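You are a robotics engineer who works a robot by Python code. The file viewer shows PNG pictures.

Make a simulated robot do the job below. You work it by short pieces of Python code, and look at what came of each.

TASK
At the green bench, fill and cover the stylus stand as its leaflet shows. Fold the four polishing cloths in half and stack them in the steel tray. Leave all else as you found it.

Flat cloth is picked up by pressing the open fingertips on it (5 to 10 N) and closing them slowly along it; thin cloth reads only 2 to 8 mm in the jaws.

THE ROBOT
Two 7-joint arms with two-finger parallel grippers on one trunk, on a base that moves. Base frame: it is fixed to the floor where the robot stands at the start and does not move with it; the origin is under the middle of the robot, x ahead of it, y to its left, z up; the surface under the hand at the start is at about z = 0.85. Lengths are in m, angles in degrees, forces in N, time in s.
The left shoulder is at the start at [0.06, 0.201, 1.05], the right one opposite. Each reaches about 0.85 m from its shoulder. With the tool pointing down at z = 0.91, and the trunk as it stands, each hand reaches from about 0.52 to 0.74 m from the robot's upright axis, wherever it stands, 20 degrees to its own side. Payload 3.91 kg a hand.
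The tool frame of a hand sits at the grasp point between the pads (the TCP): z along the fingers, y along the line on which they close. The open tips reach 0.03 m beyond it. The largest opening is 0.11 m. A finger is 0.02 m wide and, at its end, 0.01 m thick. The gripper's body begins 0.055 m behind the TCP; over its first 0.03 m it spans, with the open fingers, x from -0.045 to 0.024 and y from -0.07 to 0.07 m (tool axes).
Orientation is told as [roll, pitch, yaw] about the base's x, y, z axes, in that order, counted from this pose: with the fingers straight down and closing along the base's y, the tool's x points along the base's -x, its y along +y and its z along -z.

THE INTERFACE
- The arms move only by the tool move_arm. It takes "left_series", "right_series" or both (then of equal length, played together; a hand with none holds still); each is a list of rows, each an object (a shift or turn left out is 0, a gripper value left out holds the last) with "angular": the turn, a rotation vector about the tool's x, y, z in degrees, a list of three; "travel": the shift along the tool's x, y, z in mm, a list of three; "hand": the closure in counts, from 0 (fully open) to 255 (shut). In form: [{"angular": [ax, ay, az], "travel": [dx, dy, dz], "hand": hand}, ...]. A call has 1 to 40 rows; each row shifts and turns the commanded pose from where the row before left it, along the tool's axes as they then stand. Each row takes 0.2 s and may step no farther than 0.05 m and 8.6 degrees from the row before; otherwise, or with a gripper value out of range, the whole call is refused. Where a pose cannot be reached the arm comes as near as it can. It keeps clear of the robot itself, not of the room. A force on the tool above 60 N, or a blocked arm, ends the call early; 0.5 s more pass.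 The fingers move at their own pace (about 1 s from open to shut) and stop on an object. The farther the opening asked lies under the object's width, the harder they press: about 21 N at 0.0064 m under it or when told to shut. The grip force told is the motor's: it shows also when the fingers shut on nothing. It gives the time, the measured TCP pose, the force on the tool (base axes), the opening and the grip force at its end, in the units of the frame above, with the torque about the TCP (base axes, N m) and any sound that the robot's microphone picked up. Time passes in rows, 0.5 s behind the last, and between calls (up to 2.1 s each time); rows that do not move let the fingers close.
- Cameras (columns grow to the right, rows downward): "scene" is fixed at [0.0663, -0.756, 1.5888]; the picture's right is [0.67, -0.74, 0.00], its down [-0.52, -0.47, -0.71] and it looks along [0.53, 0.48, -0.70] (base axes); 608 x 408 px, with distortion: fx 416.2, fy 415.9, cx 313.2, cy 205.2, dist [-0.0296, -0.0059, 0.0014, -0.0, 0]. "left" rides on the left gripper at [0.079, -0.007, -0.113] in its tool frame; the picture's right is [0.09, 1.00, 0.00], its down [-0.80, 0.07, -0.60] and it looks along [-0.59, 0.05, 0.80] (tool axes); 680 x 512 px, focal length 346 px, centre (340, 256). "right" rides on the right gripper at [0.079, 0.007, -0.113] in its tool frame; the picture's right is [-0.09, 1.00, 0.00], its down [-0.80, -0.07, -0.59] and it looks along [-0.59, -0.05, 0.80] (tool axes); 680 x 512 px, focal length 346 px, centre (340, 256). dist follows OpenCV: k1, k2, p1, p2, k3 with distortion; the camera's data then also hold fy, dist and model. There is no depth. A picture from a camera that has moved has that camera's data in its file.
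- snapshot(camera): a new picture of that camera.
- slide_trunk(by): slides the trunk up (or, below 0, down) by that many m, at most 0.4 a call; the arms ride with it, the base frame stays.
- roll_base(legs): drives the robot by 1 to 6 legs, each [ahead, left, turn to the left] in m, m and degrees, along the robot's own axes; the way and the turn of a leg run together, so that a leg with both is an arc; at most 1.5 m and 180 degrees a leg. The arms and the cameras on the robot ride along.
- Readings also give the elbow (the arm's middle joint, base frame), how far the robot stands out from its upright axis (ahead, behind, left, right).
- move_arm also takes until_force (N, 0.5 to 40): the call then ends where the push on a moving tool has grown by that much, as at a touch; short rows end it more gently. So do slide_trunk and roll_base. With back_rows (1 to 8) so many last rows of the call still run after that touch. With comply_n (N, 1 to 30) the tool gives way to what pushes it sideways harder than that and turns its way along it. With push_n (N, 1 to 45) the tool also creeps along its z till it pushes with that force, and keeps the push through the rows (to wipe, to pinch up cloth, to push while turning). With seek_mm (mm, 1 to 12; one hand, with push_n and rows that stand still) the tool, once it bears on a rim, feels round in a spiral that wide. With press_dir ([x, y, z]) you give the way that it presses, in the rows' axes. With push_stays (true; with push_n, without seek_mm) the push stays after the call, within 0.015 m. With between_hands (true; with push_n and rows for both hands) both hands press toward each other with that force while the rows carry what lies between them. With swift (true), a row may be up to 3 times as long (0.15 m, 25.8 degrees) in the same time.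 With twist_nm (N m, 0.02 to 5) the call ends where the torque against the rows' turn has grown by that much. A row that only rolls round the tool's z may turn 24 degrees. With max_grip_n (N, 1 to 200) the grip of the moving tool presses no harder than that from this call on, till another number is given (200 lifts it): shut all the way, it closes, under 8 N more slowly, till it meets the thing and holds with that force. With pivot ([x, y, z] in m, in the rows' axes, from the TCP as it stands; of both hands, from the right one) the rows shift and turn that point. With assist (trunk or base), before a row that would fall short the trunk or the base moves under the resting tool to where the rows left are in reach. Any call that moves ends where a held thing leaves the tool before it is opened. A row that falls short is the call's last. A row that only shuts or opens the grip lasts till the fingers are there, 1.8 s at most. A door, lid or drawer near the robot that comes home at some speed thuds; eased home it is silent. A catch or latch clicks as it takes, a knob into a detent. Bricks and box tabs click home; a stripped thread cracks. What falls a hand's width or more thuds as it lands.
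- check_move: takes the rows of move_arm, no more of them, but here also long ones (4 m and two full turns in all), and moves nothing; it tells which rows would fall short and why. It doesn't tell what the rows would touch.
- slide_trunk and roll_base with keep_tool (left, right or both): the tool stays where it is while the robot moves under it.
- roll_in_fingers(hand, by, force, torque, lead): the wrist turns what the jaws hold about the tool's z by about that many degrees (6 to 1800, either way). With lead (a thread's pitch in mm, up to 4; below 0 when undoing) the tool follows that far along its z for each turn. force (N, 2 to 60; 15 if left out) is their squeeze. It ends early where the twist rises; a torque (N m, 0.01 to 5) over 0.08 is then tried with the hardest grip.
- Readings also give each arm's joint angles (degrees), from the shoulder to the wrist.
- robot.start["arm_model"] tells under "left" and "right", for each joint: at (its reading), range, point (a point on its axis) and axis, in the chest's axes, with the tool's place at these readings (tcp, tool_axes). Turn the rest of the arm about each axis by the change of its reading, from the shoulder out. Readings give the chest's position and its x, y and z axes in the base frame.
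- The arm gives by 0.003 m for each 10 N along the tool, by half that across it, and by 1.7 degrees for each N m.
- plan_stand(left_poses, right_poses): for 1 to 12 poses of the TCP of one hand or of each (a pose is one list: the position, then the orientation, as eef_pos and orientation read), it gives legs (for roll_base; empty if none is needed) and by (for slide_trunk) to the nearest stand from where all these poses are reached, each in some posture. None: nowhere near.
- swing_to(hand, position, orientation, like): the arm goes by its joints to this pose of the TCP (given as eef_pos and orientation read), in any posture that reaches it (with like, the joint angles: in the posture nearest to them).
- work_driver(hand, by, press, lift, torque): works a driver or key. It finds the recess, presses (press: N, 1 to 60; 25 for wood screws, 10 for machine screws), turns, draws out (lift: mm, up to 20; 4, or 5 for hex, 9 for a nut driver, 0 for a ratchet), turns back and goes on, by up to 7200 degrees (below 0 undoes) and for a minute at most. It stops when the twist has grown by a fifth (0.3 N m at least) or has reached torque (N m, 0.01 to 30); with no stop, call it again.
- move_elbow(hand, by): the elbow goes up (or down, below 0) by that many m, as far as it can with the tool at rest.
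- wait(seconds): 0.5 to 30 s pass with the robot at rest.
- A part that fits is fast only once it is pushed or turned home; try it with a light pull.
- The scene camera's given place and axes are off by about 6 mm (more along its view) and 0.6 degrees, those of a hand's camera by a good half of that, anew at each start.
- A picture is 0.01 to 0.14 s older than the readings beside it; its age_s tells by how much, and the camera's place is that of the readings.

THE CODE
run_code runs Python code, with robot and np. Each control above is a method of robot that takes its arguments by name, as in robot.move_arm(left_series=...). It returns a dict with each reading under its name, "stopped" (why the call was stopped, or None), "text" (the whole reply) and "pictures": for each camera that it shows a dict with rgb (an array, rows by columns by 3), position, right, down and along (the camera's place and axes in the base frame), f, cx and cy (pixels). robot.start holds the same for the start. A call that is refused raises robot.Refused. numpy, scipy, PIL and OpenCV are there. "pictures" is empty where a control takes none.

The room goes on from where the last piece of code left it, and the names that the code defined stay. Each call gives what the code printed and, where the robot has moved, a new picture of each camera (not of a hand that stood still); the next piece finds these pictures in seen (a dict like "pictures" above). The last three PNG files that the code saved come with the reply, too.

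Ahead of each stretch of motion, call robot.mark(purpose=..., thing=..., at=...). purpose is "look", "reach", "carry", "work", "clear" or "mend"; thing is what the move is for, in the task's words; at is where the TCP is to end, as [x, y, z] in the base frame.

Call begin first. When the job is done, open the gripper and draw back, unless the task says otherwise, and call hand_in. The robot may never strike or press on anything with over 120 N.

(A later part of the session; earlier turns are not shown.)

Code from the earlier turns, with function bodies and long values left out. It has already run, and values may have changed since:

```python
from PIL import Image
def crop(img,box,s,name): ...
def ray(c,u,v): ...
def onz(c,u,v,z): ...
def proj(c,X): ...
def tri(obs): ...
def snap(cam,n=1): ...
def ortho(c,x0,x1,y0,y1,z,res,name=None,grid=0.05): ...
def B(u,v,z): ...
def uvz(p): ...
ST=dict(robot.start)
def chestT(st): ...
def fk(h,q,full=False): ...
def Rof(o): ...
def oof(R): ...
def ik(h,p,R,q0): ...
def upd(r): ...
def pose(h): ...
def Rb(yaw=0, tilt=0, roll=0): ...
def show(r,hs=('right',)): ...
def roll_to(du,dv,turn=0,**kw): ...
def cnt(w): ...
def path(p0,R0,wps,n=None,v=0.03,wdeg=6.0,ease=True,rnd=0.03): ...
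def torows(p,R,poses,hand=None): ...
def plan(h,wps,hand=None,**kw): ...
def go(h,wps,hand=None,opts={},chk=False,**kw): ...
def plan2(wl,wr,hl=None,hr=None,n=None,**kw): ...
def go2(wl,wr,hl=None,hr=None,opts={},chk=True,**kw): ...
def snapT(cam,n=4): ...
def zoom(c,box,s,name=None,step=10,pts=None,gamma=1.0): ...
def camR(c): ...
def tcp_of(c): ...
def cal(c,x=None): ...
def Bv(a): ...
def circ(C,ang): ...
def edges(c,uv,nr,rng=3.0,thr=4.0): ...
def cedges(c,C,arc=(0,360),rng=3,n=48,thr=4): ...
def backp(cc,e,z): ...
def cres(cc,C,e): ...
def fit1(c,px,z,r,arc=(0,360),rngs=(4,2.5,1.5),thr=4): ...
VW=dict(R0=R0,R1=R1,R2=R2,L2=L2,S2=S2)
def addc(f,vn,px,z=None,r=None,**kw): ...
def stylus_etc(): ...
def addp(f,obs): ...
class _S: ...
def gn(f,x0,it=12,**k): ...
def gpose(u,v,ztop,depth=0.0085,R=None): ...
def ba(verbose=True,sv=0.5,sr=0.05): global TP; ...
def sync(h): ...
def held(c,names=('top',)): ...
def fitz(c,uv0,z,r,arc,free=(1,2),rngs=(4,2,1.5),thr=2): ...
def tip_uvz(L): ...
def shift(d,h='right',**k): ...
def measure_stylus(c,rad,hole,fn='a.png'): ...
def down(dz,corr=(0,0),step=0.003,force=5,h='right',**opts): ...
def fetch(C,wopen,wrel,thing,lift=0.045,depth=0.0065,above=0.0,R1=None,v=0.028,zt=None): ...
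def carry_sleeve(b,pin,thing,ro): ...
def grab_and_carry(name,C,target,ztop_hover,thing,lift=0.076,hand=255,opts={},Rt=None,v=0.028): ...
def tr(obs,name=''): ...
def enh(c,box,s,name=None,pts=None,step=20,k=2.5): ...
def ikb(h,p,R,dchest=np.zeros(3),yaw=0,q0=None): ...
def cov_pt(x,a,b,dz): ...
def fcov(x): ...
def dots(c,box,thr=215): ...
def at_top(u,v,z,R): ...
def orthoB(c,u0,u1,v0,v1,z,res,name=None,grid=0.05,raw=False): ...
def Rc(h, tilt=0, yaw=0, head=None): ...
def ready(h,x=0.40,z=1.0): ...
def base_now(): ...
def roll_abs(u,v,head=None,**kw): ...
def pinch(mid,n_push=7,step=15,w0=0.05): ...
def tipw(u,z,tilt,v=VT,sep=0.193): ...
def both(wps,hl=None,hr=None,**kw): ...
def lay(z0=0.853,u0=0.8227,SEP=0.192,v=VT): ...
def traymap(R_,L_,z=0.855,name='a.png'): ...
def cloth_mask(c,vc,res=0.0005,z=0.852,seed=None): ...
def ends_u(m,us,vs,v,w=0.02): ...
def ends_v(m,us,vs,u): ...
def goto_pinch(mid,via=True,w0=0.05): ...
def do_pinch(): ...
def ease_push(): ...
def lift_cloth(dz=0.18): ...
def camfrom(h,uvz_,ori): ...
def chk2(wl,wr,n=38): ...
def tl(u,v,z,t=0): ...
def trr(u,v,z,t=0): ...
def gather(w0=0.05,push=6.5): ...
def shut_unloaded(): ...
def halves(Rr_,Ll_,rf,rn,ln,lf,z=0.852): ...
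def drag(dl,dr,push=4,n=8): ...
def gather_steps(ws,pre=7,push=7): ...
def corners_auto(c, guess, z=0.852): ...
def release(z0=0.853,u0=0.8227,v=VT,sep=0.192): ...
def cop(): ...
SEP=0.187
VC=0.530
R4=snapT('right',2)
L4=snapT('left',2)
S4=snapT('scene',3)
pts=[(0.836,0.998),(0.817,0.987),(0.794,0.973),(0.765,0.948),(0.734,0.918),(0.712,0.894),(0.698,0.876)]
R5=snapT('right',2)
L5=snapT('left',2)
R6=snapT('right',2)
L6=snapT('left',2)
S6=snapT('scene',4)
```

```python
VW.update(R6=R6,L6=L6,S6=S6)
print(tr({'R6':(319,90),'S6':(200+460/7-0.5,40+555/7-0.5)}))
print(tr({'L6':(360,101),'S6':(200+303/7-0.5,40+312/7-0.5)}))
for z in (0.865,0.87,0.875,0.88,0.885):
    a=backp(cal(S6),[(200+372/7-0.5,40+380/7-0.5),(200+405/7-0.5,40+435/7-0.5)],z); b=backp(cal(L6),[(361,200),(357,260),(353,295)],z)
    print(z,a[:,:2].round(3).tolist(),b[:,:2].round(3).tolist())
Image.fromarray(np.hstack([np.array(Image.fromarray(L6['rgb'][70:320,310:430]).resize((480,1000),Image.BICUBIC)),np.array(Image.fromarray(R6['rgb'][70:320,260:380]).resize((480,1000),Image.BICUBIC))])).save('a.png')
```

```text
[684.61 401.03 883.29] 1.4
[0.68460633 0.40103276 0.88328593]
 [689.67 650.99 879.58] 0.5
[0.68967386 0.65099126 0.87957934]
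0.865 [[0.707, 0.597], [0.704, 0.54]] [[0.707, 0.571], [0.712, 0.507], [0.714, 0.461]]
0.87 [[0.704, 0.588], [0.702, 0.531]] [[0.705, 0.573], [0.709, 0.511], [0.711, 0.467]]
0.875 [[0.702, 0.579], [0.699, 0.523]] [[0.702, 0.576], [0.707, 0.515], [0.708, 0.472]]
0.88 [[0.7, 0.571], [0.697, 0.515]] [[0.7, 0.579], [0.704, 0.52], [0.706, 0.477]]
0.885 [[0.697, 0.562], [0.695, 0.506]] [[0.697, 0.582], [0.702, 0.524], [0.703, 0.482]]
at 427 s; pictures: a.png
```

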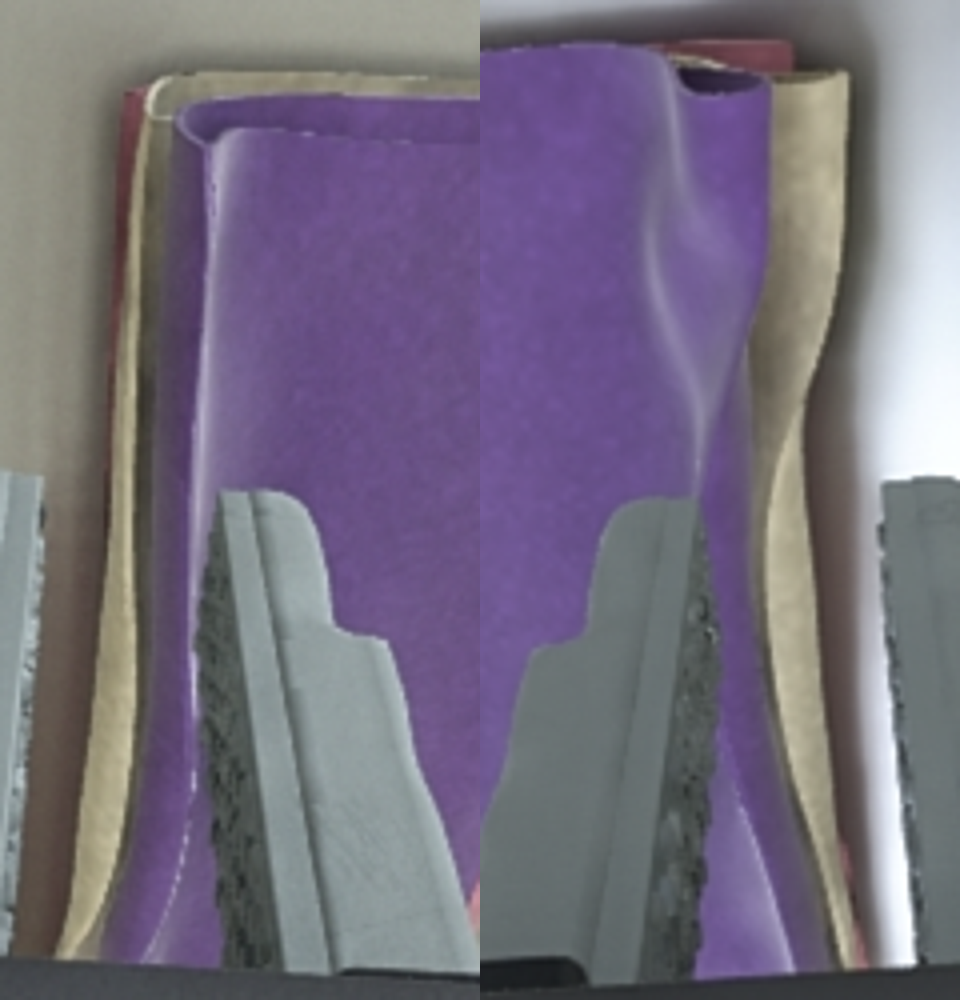

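```python
sync('left'); sync('right')
robot.mark(purpose='work',thing='purple cloth',at=list(B(0.69,0.545,0.893)))
vv,ss=0.545,0.125
wp=[tipw(0.715,0.925,6,vv,ss),tipw(0.722,0.880,4,vv,ss),tipw(0.699,0.873,4,vv,ss),tipw(0.691,0.864,4,vv,ss)]
a=plan2([w[0] for w in wp],[w[1] for w in wp],255,255,v=0.014,rnd=0.012)
print(len(a['left_series']),robot.check_move(**a)['text'])
```

```text
18 every row is in reach
at 427 s; pictures: scene
```

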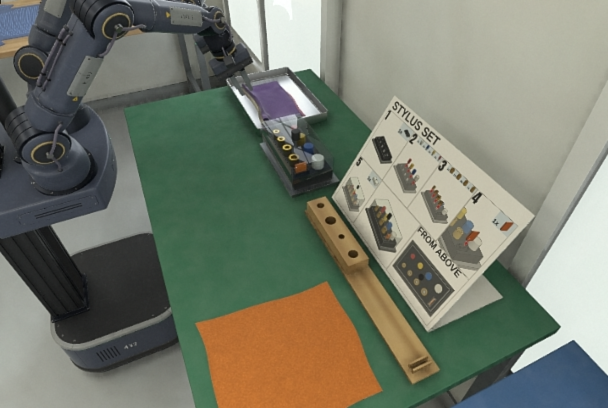

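```python
r=upd(robot.move_arm(**a)); show(r,('left','right'))
R7=snapT('right',2); L7=snapT('left',2); S7=snapT('scene',3)
traymap(R7,L7,z=0.863,name='b.png')
```

```text
t 431.0 stopped: None
left uvz [0.6885 0.6067 0.8937] ori [4.1, 0.0, -113.1] F [ 0.8 -0.1  0.1] T [-0.05  0.07 -0.09] w 0.0 g 16.2 q [-10.8, 62.9, 1.7, 54.8, -24.5, 64.2, -68.5]
right uvz [0.6894 0.4829 0.8945] ori [-4.3, -0.1, 66.9] F [ 0.   0.7 -0.8] T [-0.08 -0.01 -0.01] w 0.0 g 15.3 q [-12.3, 68.7, 13.5, 48.6, -35.5, 69.4, -58.1]
  | left joints allow a turn about the tool's z of: [110.0, -160.0]
  | right joints allow a turn about the tool's z of: [150.0, -120.0]
  | stops so far: 2
at 431 s; pictures: scene, right, left, b.png
```

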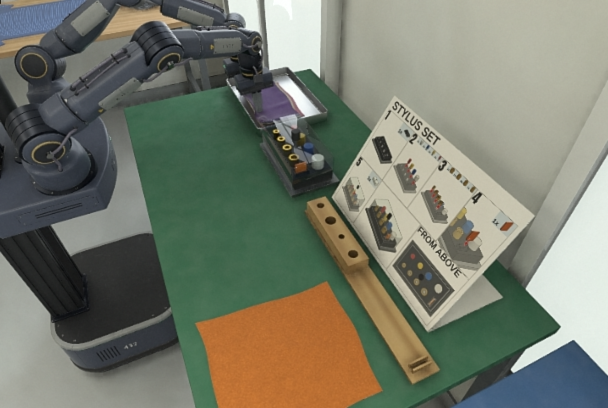

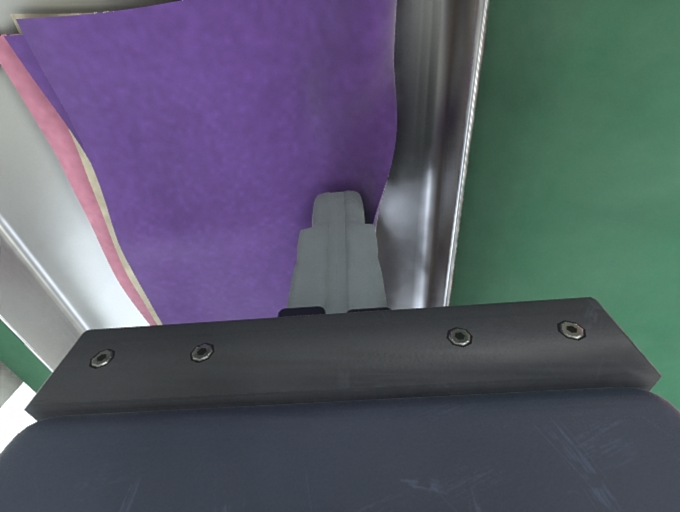

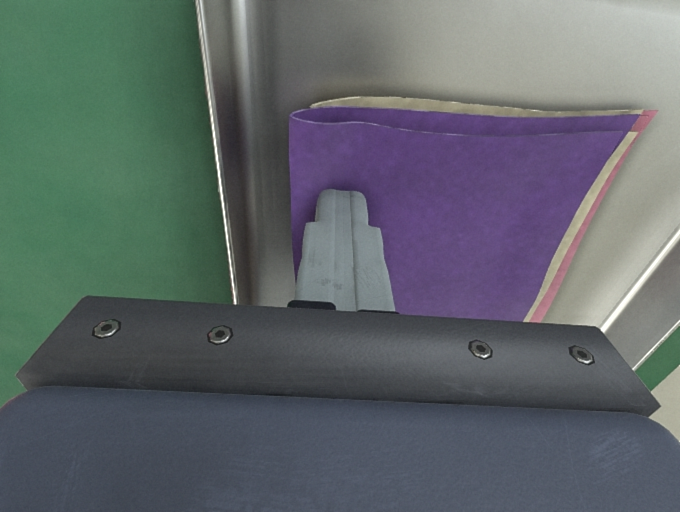

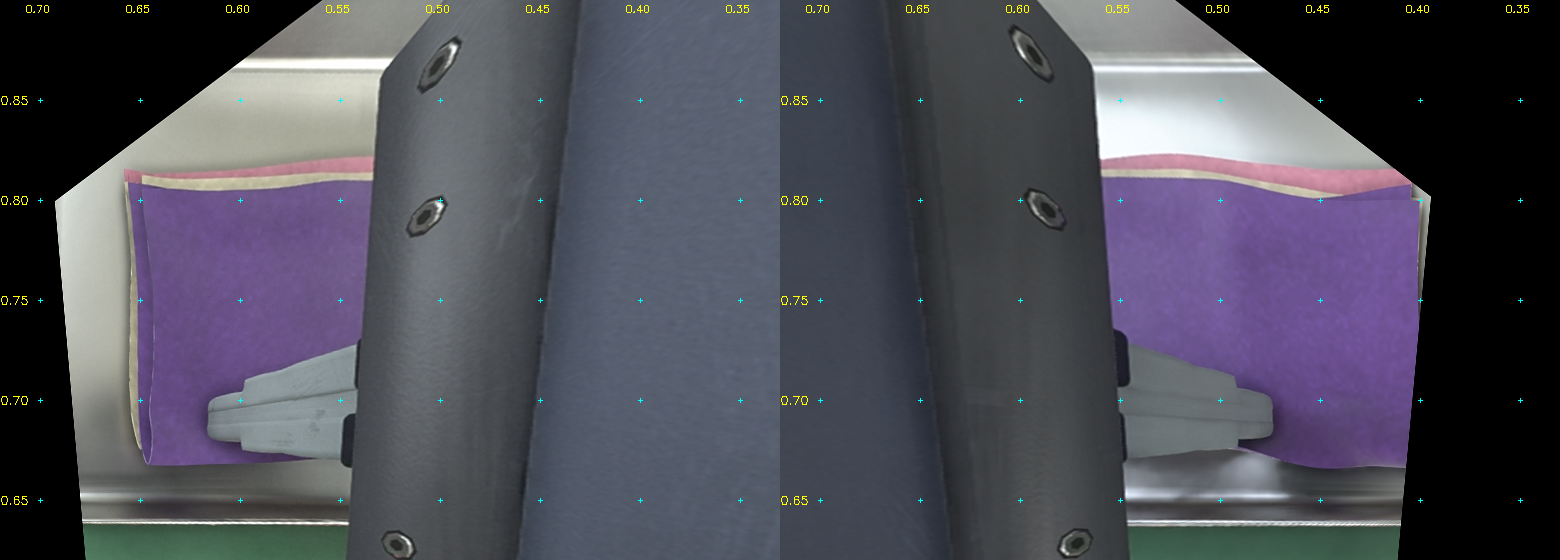

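```python
sync('left'); sync('right')
ST['last']='orange cloth'
b,hd=base_now(); tgt=np.array([0.041,-0.075]); off=b-tgt
robot.mark(purpose='reach',thing='orange cloth',at=list(B(0.455,-0.325,0.882)))
w1=tipw(0.690,0.925,4,0.545,0.128); w2=tipw(0.60,0.965,2,0.50,0.17)
wl=[w1[0],w2[0],(B(0.4605+off[0],-0.229+off[1],0.985),Rc('left',0,-3.2))]; wr=[w1[1],w2[1],(B(0.450+off[0],-0.419+off[1],0.985),Rc('right',0,-3.2))]
a=plan2(wl,wr,v=0.03,rnd=0.035)
for s in a.values():
    for i,row in enumerate(s):
        row.pop('hand',None)
    s[6]['hand']=cnt(0.05)
t=robot.check_move(**a)['text']; print(len(a['left_series']),t)
assert 'every row is in reach' in t
r=upd(robot.move_arm(**a)); show(r,('left','right'))
roll_abs(*tgt)
RP=snapT('right',3); LP=snapT('left',3); SP=snapT('scene',3)
Image.fromarray(np.hstack([orthoB(LP,0.28,0.63,-0.49,-0.16,0.852,0.0005),orthoB(RP,0.28,0.63,-0.49,-0.16,0.852,0.0005)])).save('c.png')
Image.fromarray(SP['rgb'][40:180,200:360]).resize((1120,980),Image.BICUBIC).save('a.png')
```

```text
22 every row is in reach
t 436.6 stopped: None
left uvz [0.4677 0.3542 0.9867] ori [-0.1, -0.1, -116.0] F [ 0.8 -0.3  0.4] T [-0.03  0.05 -0.09] w 0.0502 g 0.0 q [-42.5, 54.5, 7.6, 72.6, -20.8, 69.8, -35.6]
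right uvz [0.4578 0.1642 0.9861] ori [0.4, -0.1, 64.0] F [ 0.2  0.4 -0.7] T [-0.05  0.02 -0.01] w 0.0498 g 0.1 q [23.9, 14.5, 11.9, 103.8, -26.2, 60.4, -86.1]
  | left joints allow a turn about the tool's z of: [150.0, -250.0]
  | right joints allow a turn about the tool's z of: [270.0, -90.0]
  | stops so far: 2
t 439.9 stopped: None
left uvz [ 0.4599 -0.2205  0.9862] ori [-0.1, 0.0, -116.3] F [ 0.8 -0.4  0.2] T [-0.01  0.06 -0.09] w 0.0502 g 0.0 q [-42.5, 54.4, 7.6, 72.8, -20.8, 69.7, -35.6]
right uvz [ 0.4494 -0.4102  0.9866] ori [0.3, 0.0, 63.7] F [ 0.1  0.3 -1.1] T [-0.04  0.01  0.  ] w 0.0498 g 0.0 q [23.8, 14.5, 11.9, 103.8, -26.2, 60.5, -86.0]
  | stops so far: 2
base [ 0.0399 -0.0667] -22.87
at 440 s; pictures: scene, right, left, c.png, a.png
```

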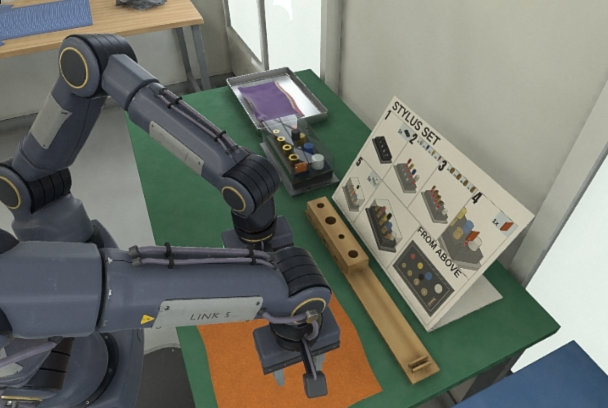

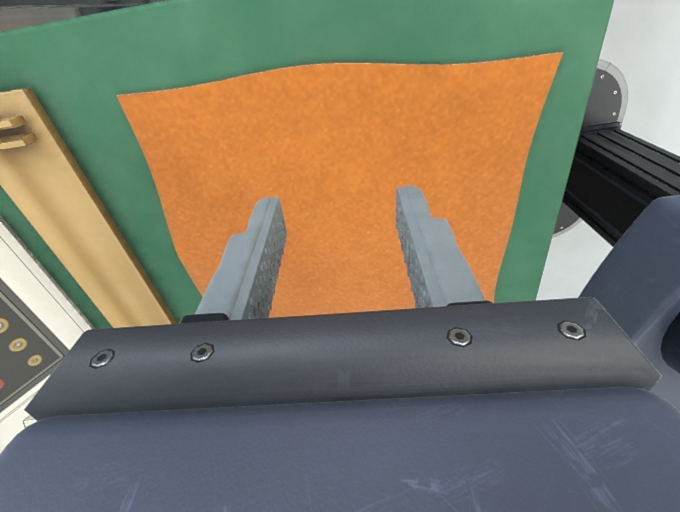

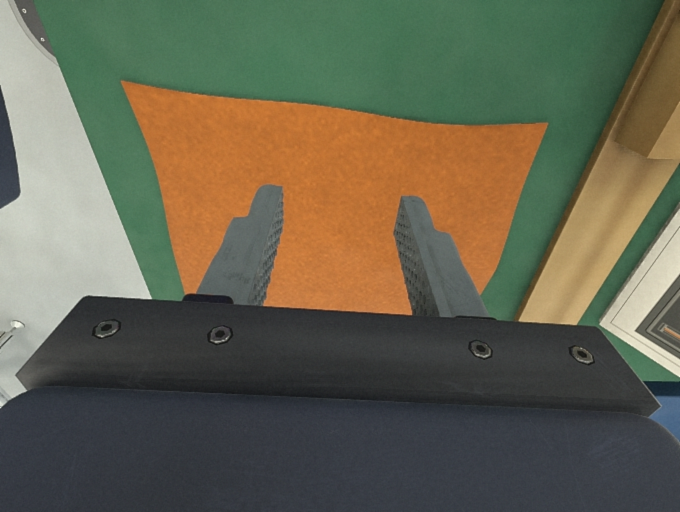

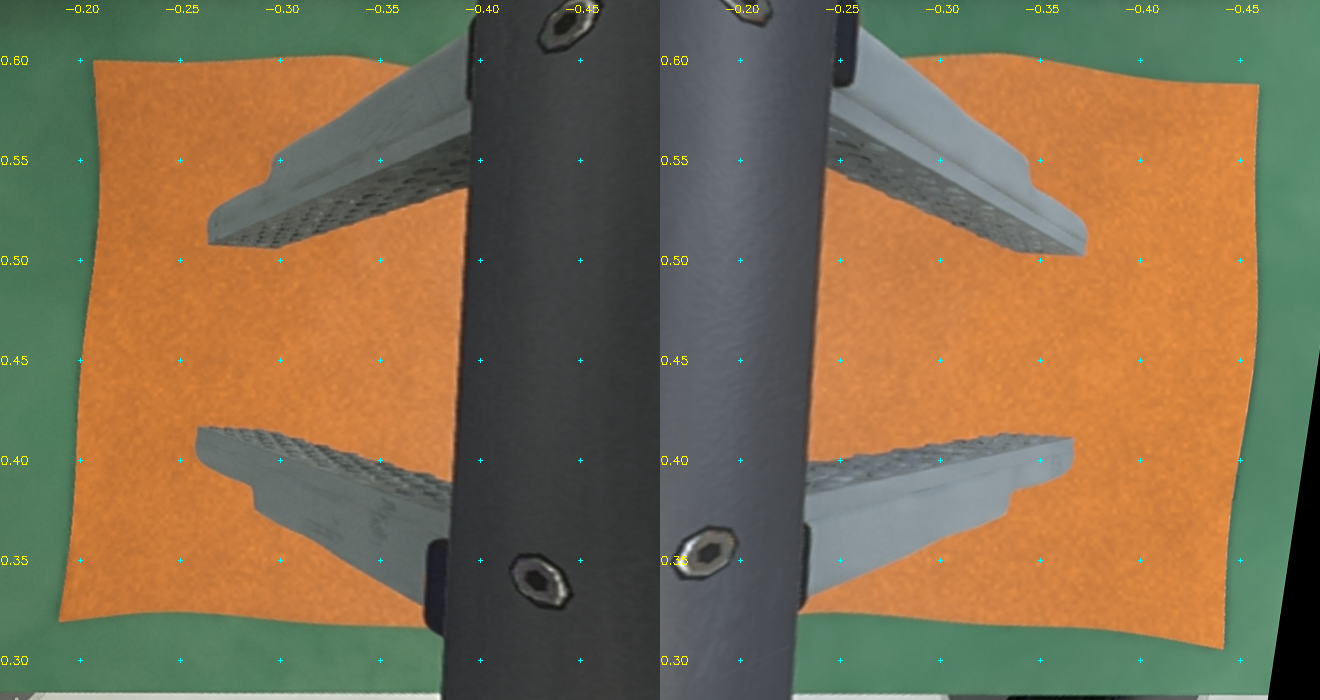

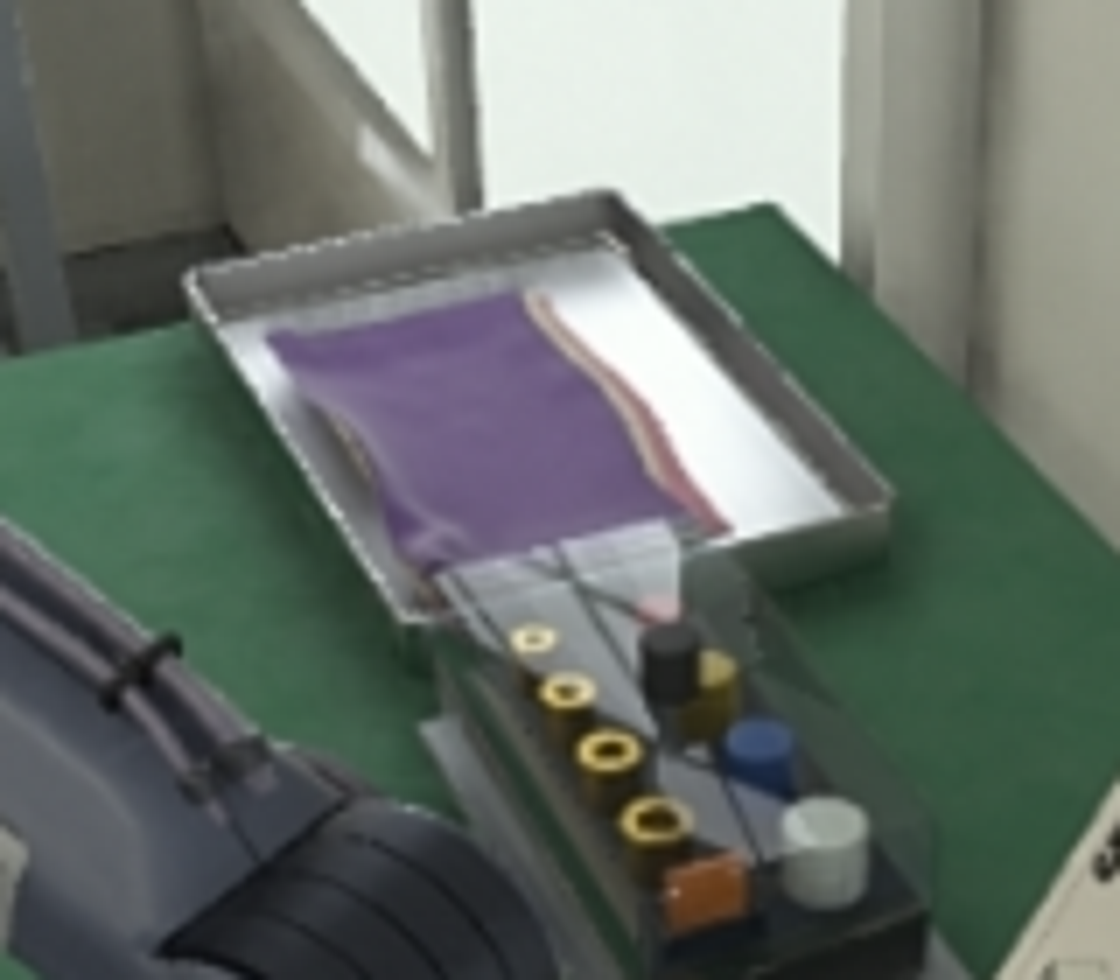

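```python
cR=backp(cal(RP),[(116,95),(563,52)],0.852); cL=backp(cal(LP),[(548,123),(120,80)],0.852)
print(cR.round(4),cL.round(4))
mR=cR.mean(0)[:2]; mL=cL.mean(0)[:2]; print(mR,mL)
print('side angles',np.degrees(np.arctan2(*(cR[0]-cR[1])[1::-1])),np.degrees(np.arctan2(*(cL[0]-cL[1])[1::-1])),'mid line',np.degrees(np.arctan2(mR[0]-mL[0],mL[1]-mR[1])))
e2=(mL-mR)/np.linalg.norm(mL-mR); e1=np.array([e2[1],-e2[0]]); c=(mL+mR)/2-0.0015*e2
pL=c+0.095*e2+0.0040*e1; pR=c-0.095*e2+0.0008*e1; print(pL,pR)
goto_pinch((tuple(pL),tuple(pR)),via=False)
W0={h:(uvz(np.array(ST[h+'_wrist_force'])),uvz(np.array(ST[h+'_torque']))) for h in('left','right')}
robot.mark(purpose='work',thing='orange cloth',at=list(B(c[0],c[1],0.8815)))
R1,L1=gather_steps([0.046,0.042,0.038,0.034,0.030,0.026,0.022,0.018,0.014],pre=7)
cop()
Image.fromarray(np.hstack([orthoB(L1,0.28,0.63,-0.49,-0.16,0.852,0.0005),orthoB(R1,0.28,0.63,-0.49,-0.16,0.852,0.0005)])).save('c.png')
```

```text
[[ 0.588  -0.4591  0.852 ]
 [ 0.3053 -0.4412  0.852 ]] [[ 0.6002 -0.2069  0.852 ]
 [ 0.3192 -0.1891  0.852 ]]
[ 0.44664523 -0.45015406] [ 0.45973461 -0.19797366]
side angles -3.6280088494074123 -3.626713867816664 mid line -2.971261253120048
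[ 0.46203112 -0.23089689] [ 0.44898676 -0.4204756 ]
t 441.5 stopped: None
left uvz [ 0.4615 -0.2317  0.8869] ori [0.2, 0.0, -116.9] F [0.8 0.1 0.1] T [-0.08  0.05 -0.09] w 0.0502 g 0.1 q [-41.4, 63.8, 5.8, 75.6, -23.4, 57.2, -33.8]
right uvz [ 0.4478 -0.4207  0.8867] ori [0.1, 0.0, 63.2] F [-0.   0.5 -0.9] T [-0.07  0.   -0.01] w 0.0498 g 0.1 q [26.3, 25.2, 7.4, 108.6, -32.7, 44.0, -82.5]
  | left joints allow a turn about the tool's z of: [160.0, -250.0]
  | right joints allow a turn about the tool's z of: [320.0, -100.0]
  | stops so far: 2
t 444.9 stopped: stopped in row 9 (right hand): the held thing left the tool; the commanded pose is now the measured one
left uvz [ 0.4619 -0.2324  0.8817] ori [0.0, 0.0, -116.9] F [ 1.  -0.2  0.8] T [-0.04  0.04 -0.09] w 0.0405 g 0.5 q [-41.3, 64.5, 5.8, 75.2, -23.4, 57.1, -33.9]
right uvz [ 0.449  -0.421   0.8819] ori [0.1, 0.1, 63.2] F [ 0.2  0.3 -0.5] T [-0.04  0.01 -0.01] w 0.0401 g 0.0 q [26.2, 26.0, 7.1, 108.4, -33.1, 43.5, -82.2]
  | left joints allow a turn about the tool's z of: [160.0, -250.0]
  | right joints allow a turn about the tool's z of: [320.0, -100.0]
  | stops so far: 2
  | stopped in row 9 (right hand): the held thing left the tool; the commanded pose is now the measured one
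left F [ 0.2 -0.4  0.7] T [ 0.039 -0.016  0.   ] centre of pressure u,v mm 16.0 72.0
right F [ 0.2 -0.2  0.4] T [0.032 0.003 0.   ] centre of pressure u,v mm -22.0 96.6
at 445 s; pictures: scene, right, left, c.png
```

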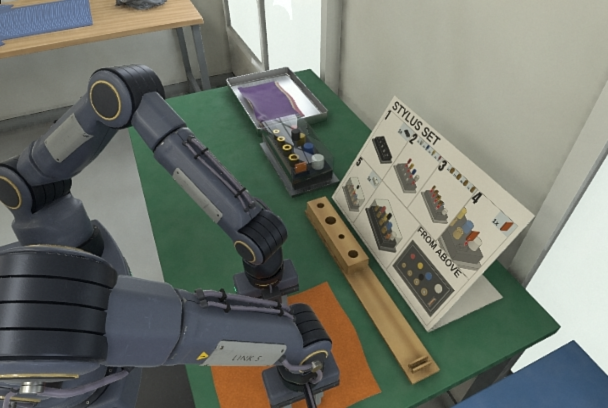

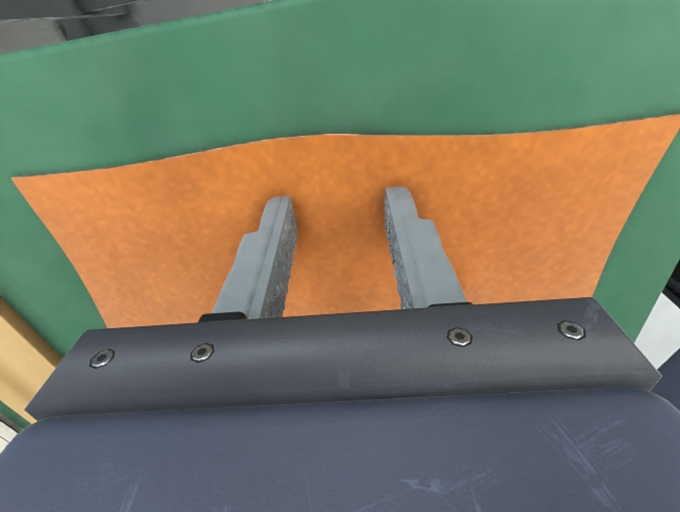

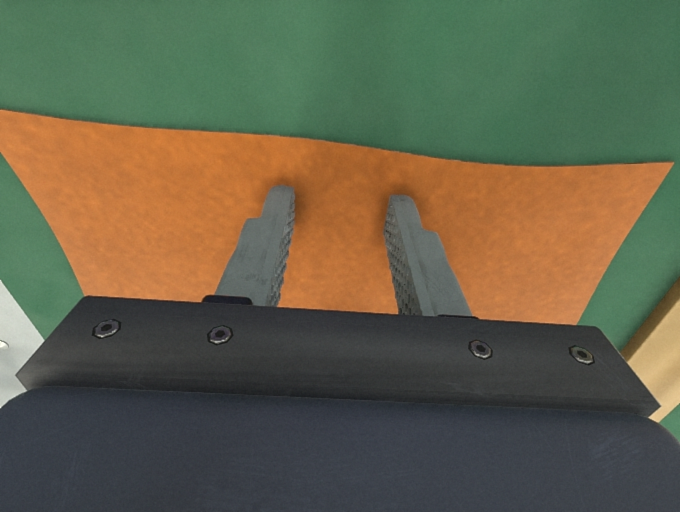

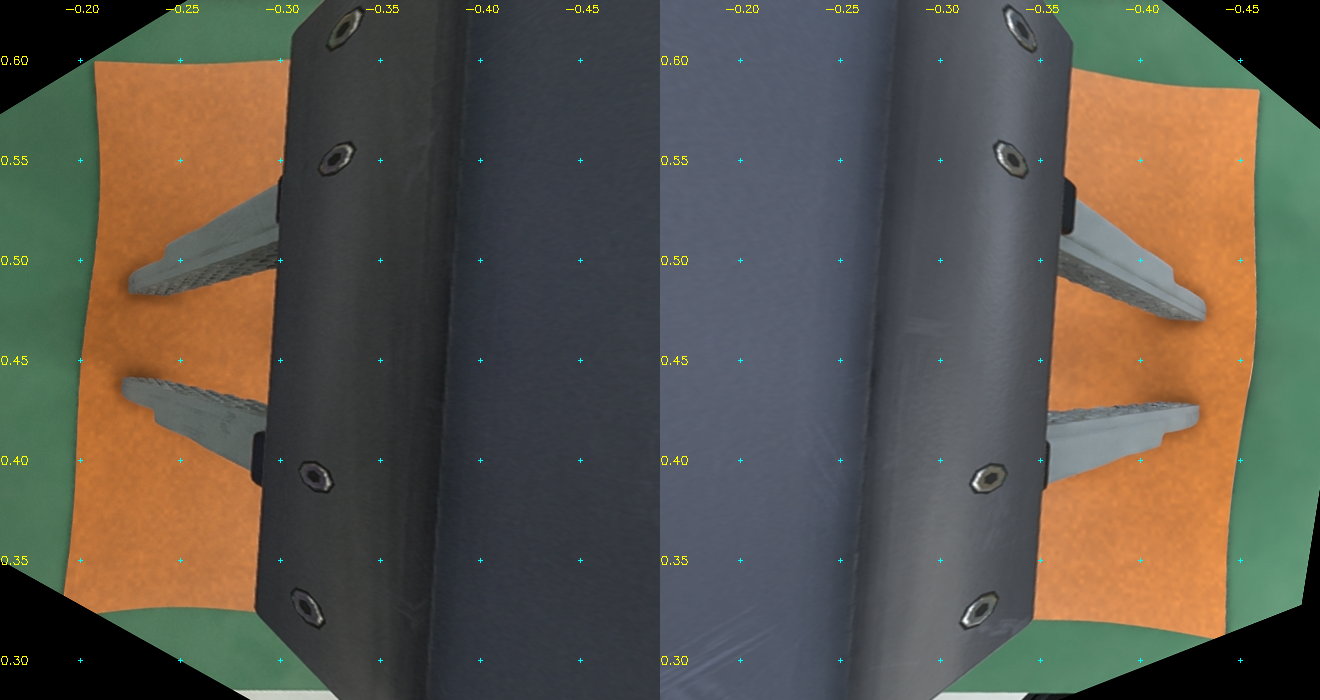

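```python
R1,L1=gather_steps([0.036,0.032,0.028,0.024,0.020,0.016,0.012],pre=5,push=8)
cop()
Image.fromarray(np.hstack([orthoB(L1,0.28,0.63,-0.49,-0.16,0.852,0.0005),orthoB(R1,0.28,0.63,-0.49,-0.16,0.852,0.0005)])).save('c.png')
```

```text
t 447.9 stopped: stopped in row 8 (left hand): the held thing left the tool; the commanded pose is now the measured one
left uvz [ 0.4618 -0.2334  0.8819] ori [0.0, 0.2, -116.9] F [1.  0.1 0.5] T [-0.07  0.04 -0.09] w 0.0262 g 0.0 q [-41.5, 64.7, 5.8, 74.9, -23.4, 57.4, -33.8]
right uvz [ 0.4488 -0.4211  0.8819] ori [0.1, 0.3, 63.2] F [ 0.2  0.4 -0.5] T [-0.07  0.02 -0.01] w 0.0265 g 0.4 q [26.0, 26.0, 7.0, 108.5, -33.3, 43.5, -82.0]
  | left joints allow a turn about the tool's z of: [160.0, -250.0]
  | right joints allow a turn about the tool's z of: [320.0, -100.0]
  | stops so far: 2
  | stopped in row 8 (left hand): the held thing left the tool; the commanded pose is now the measured one
left F [ 0.2 -0.   0.4] T [ 0.008 -0.018  0.   ] centre of pressure u,v mm 29.3 20.6
right F [ 0.2 -0.1  0.4] T [-0.008  0.018  0.   ] centre of pressure u,v mm -58.8 -8.7
at 448 s; pictures: scene, right, left, c.png
```

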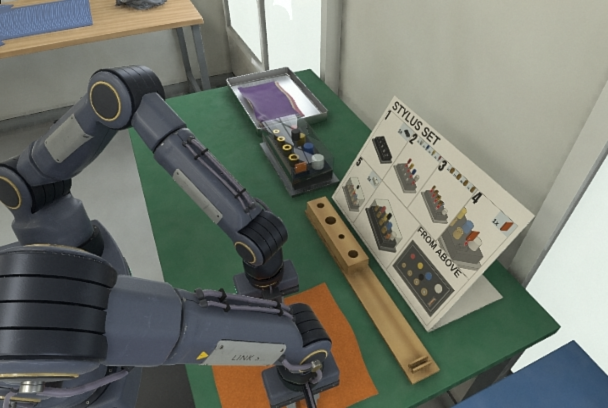

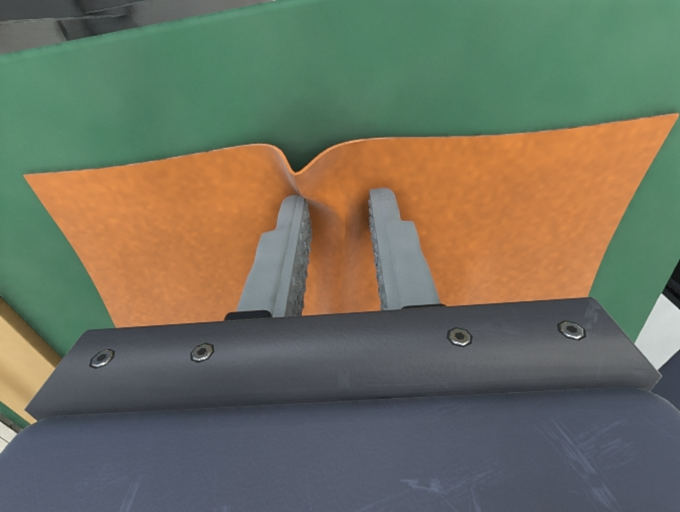

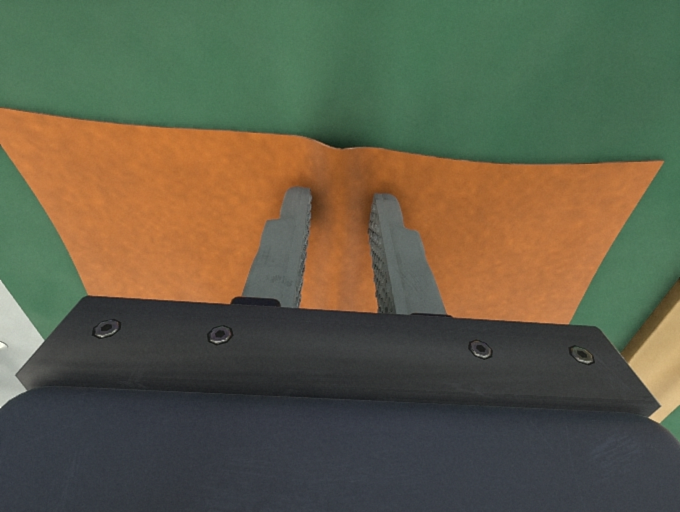

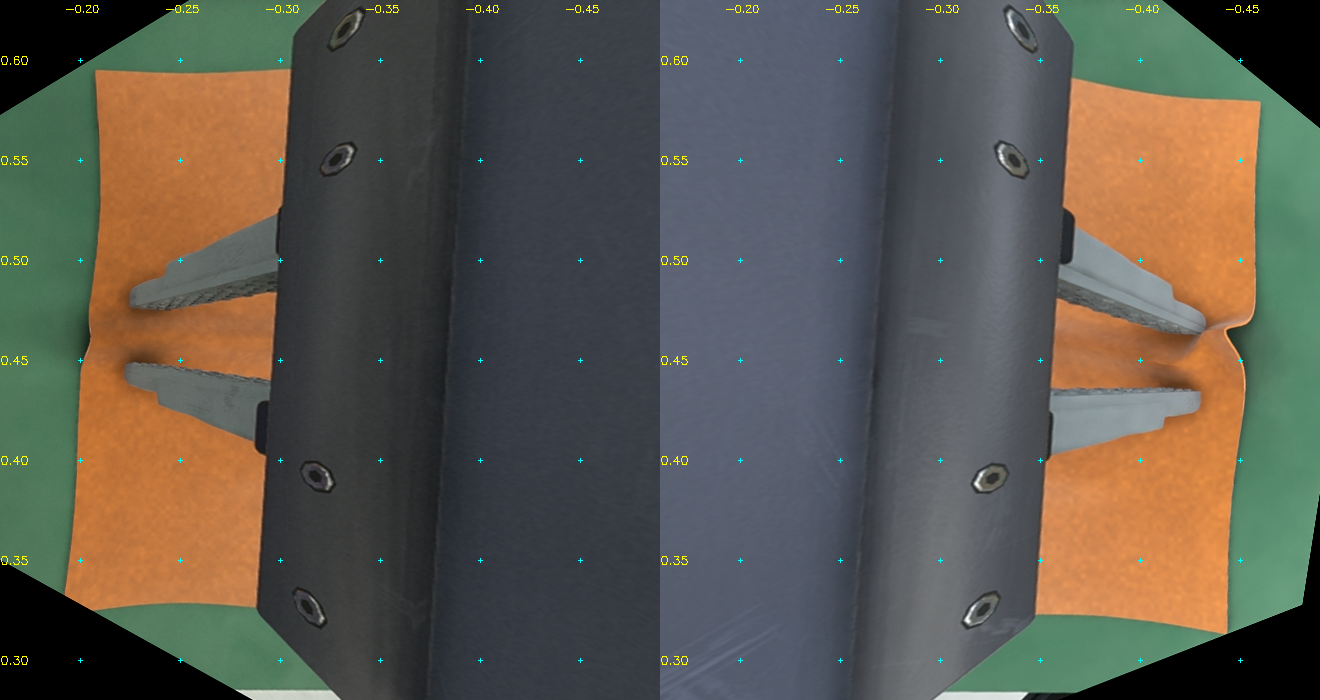

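```python
R1,L1=gather_steps([0.0195,0.013],pre=5,push=8)
cop()
Image.fromarray(np.hstack([orthoB(L1,0.28,0.63,-0.49,-0.16,0.852,0.0005),orthoB(R1,0.28,0.63,-0.49,-0.16,0.852,0.0005)])).save('c.png')
```

```text
t 449.9 stopped: stopped in row 6 (left hand): the held thing left the tool; the commanded pose is now the measured one
left uvz [ 0.4625 -0.2338  0.8816] ori [-0.1, 0.4, -116.9] F [0.6 0.6 1.9] T [-0.06  0.05 -0.08] w 0.0191 g 0.0 q [-41.5, 65.0, 5.8, 74.5, -23.4, 57.7, -33.8]
right uvz [ 0.4493 -0.4215  0.8818] ori [0.2, 0.4, 63.3] F [ 0.4  0.2 -0.4] T [-0.05  0.01 -0.01] w 0.0166 g 0.4 q [25.9, 26.0, 6.9, 108.4, -33.4, 43.5, -81.9]
  | left joints allow a turn about the tool's z of: [160.0, -250.0]
  | right joints allow a turn about the tool's z of: [320.0, -100.0]
  | stops so far: 2
  | stopped in row 6 (left hand): the held thing left the tool; the commanded pose is now the measured one
left F [-0.2  0.5  1.8] T [ 0.013 -0.005  0.01 ] centre of pressure u,v mm 6.2 -0.4
right F [ 0.4 -0.4  0.5] T [0.018 0.008 0.   ] centre of pressure u,v mm -38.4 59.7
at 450 s; pictures: scene, right, left, c.png
```

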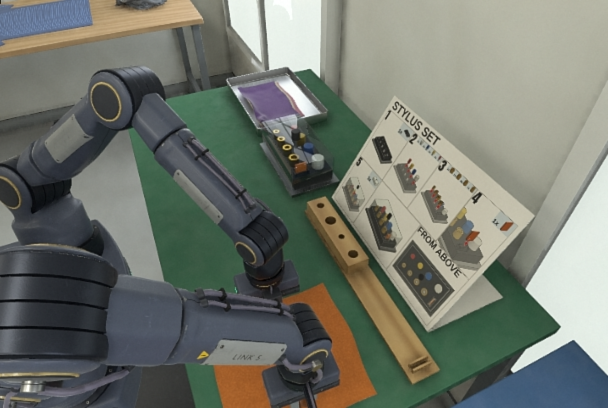

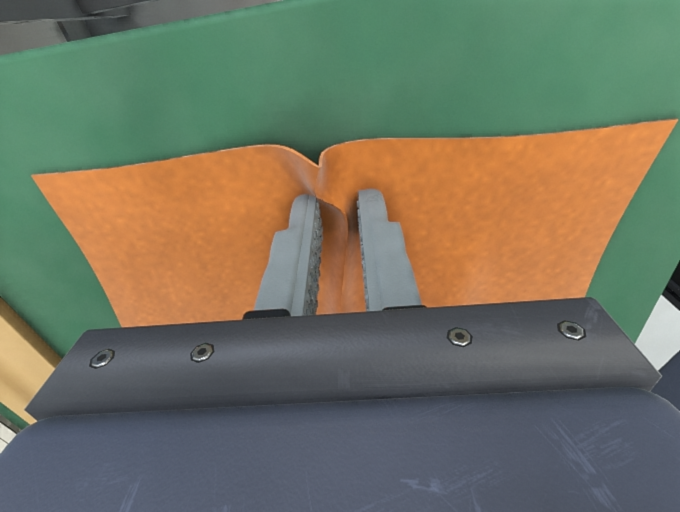

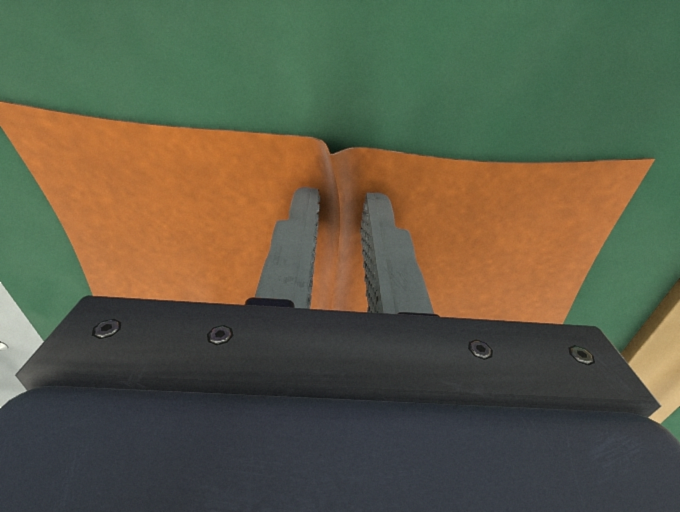

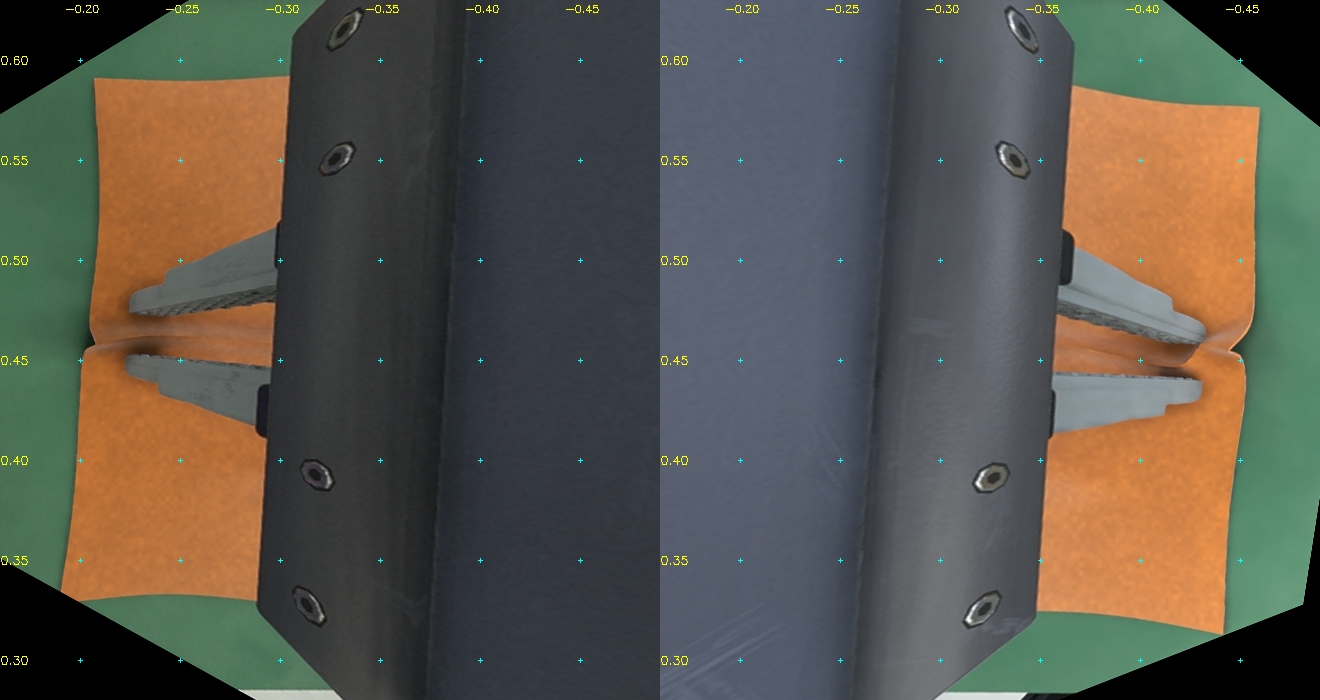

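```python
halves(R1,L1,(31,174),(679,119),(-18,99),(655,159))
rows=[dict(travel=[0,0,0])]*4+[dict(hand=255),dict(travel=[0,0,0])]
r=upd(robot.move_arm(left_series=rows,right_series=rows,push_n=6)); show(r,('left','right'))
R2=snapT('right',2); L2=snapT('left',2)
Image.fromarray(np.hstack([orthoB(L2,0.28,0.63,-0.49,-0.16,0.852,0.0005),orthoB(R2,0.28,0.63,-0.49,-0.16,0.852,0.0005)])).save('c.png')
```

```text
R far [ 0.576  -0.4598] across 128.7 along -29.2
R near [ 0.3125 -0.4411] across -135.5 along -29.1
L far [ 0.5915 -0.207 ] across 126.4 along 35.8
L near [ 0.3282 -0.1895] across -137.5 along 34.8
t 456.1 stopped: None
left uvz [ 0.4623 -0.2338  0.8815] ori [0.1, 0.2, -116.8] F [ 0.9 -0.6  6.7] T [-0.06  0.06 -0.08] w 0.0025 g 8.6 q [-41.5, 64.9, 5.7, 74.7, -23.5, 57.3, -33.7]
right uvz [ 0.4493 -0.421   0.8815] ori [0.0, 0.5, 63.4] F [1.2 0.3 2.9] T [-0.08 -0.04  0.02] w 0.0038 g 4.9 q [25.8, 26.2, 6.8, 108.4, -33.6, 43.3, -81.8]
  | left joints allow a turn about the tool's z of: [160.0, -250.0]
  | right joints allow a turn about the tool's z of: [320.0, -100.0]
  | stops so far: 2
at 456 s; pictures: scene, right, left, c.png
```

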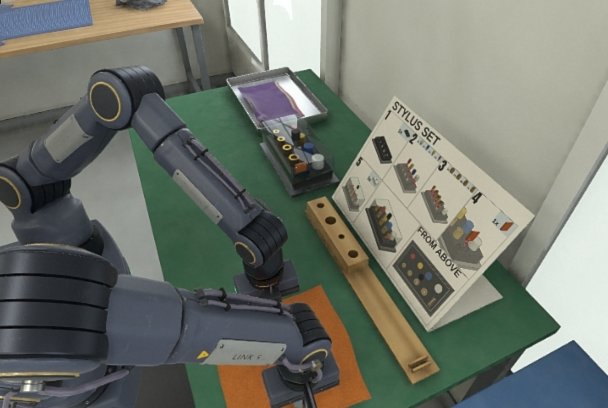

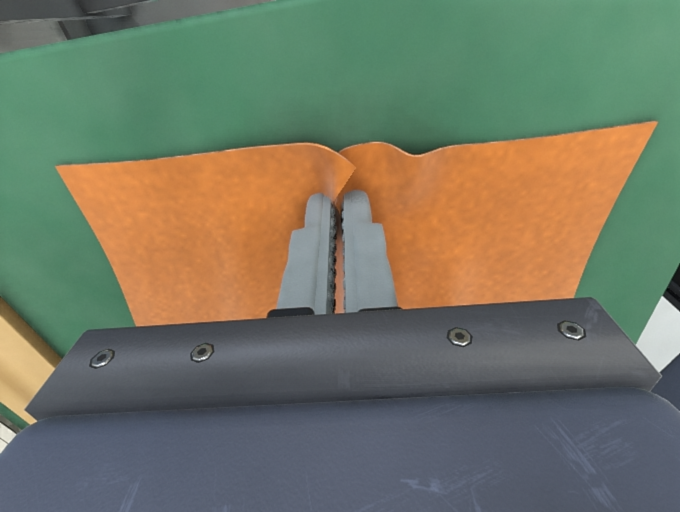

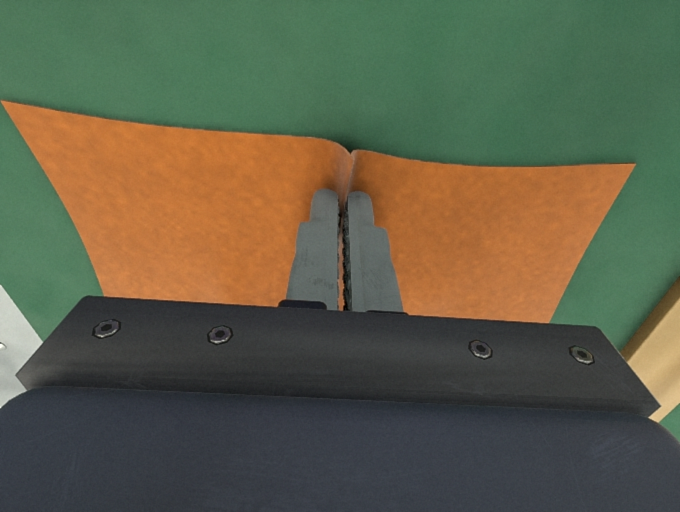

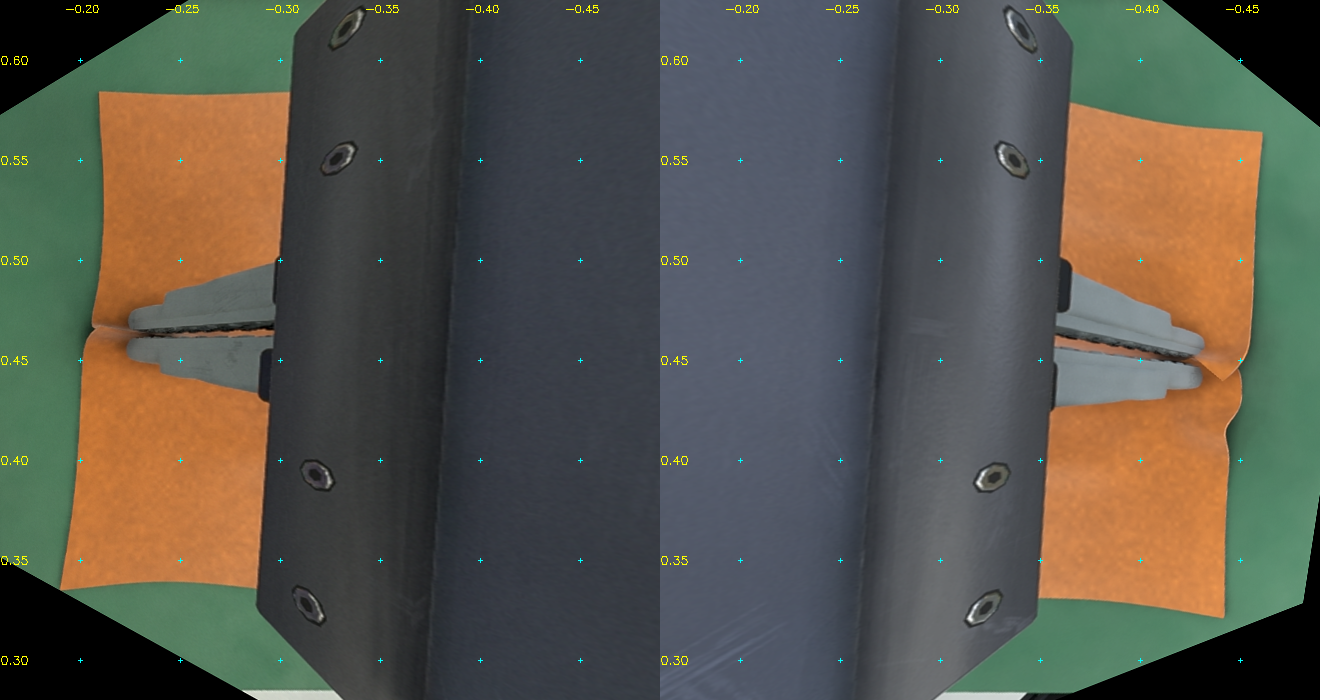

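```python
halves(R2,L2,(55,165),(658,121),(0,100),(636,164))
lift_cloth()
R3=snapT('right',2); L3=snapT('left',2); S3=snapT('scene',3)
Image.fromarray(np.hstack([np.array(Image.fromarray(L3['rgb'][50:230,280:410]).resize((650,900),Image.BICUBIC)),np.array(Image.fromarray(R3['rgb'][50:230,280:410]).resize((650,900),Image.BICUBIC))])).save('a.png')
```

```text
R far [ 0.5638 -0.4613] across 116.4 along -32.2
R near [ 0.321  -0.4417] across -127.1 along -29.1
L far [ 0.5848 -0.2096] across 120.3 along 32.6
L near [ 0.3352 -0.1898] across -130.0 along 35.5
t 459.4 stopped: None
left uvz [ 0.4621 -0.2338  1.0596] ori [0.0, 0.3, -116.9] F [ 0.5 -0.8 -0.2] T [-0.03  0.03 -0.1 ] w 0.0025 g 8.8 q [-45.0, 53.1, 8.9, 61.8, -19.9, 82.3, -37.0]
right uvz [ 0.4496 -0.4209  1.0594] ori [0.1, 0.4, 63.3] F [-0.1  0.7 -1.1] T [-0.02 -0.01  0.  ] w 0.0027 g 3.2 q [21.9, 9.2, 12.4, 96.1, -23.3, 72.7, -89.3]
  | left joints allow a turn about the tool's z of: [150.0, -240.0]
  | right joints allow a turn about the tool's z of: [260.0, -80.0]
  | stops so far: 2
at 460 s; pictures: scene, right, left, a.png
```

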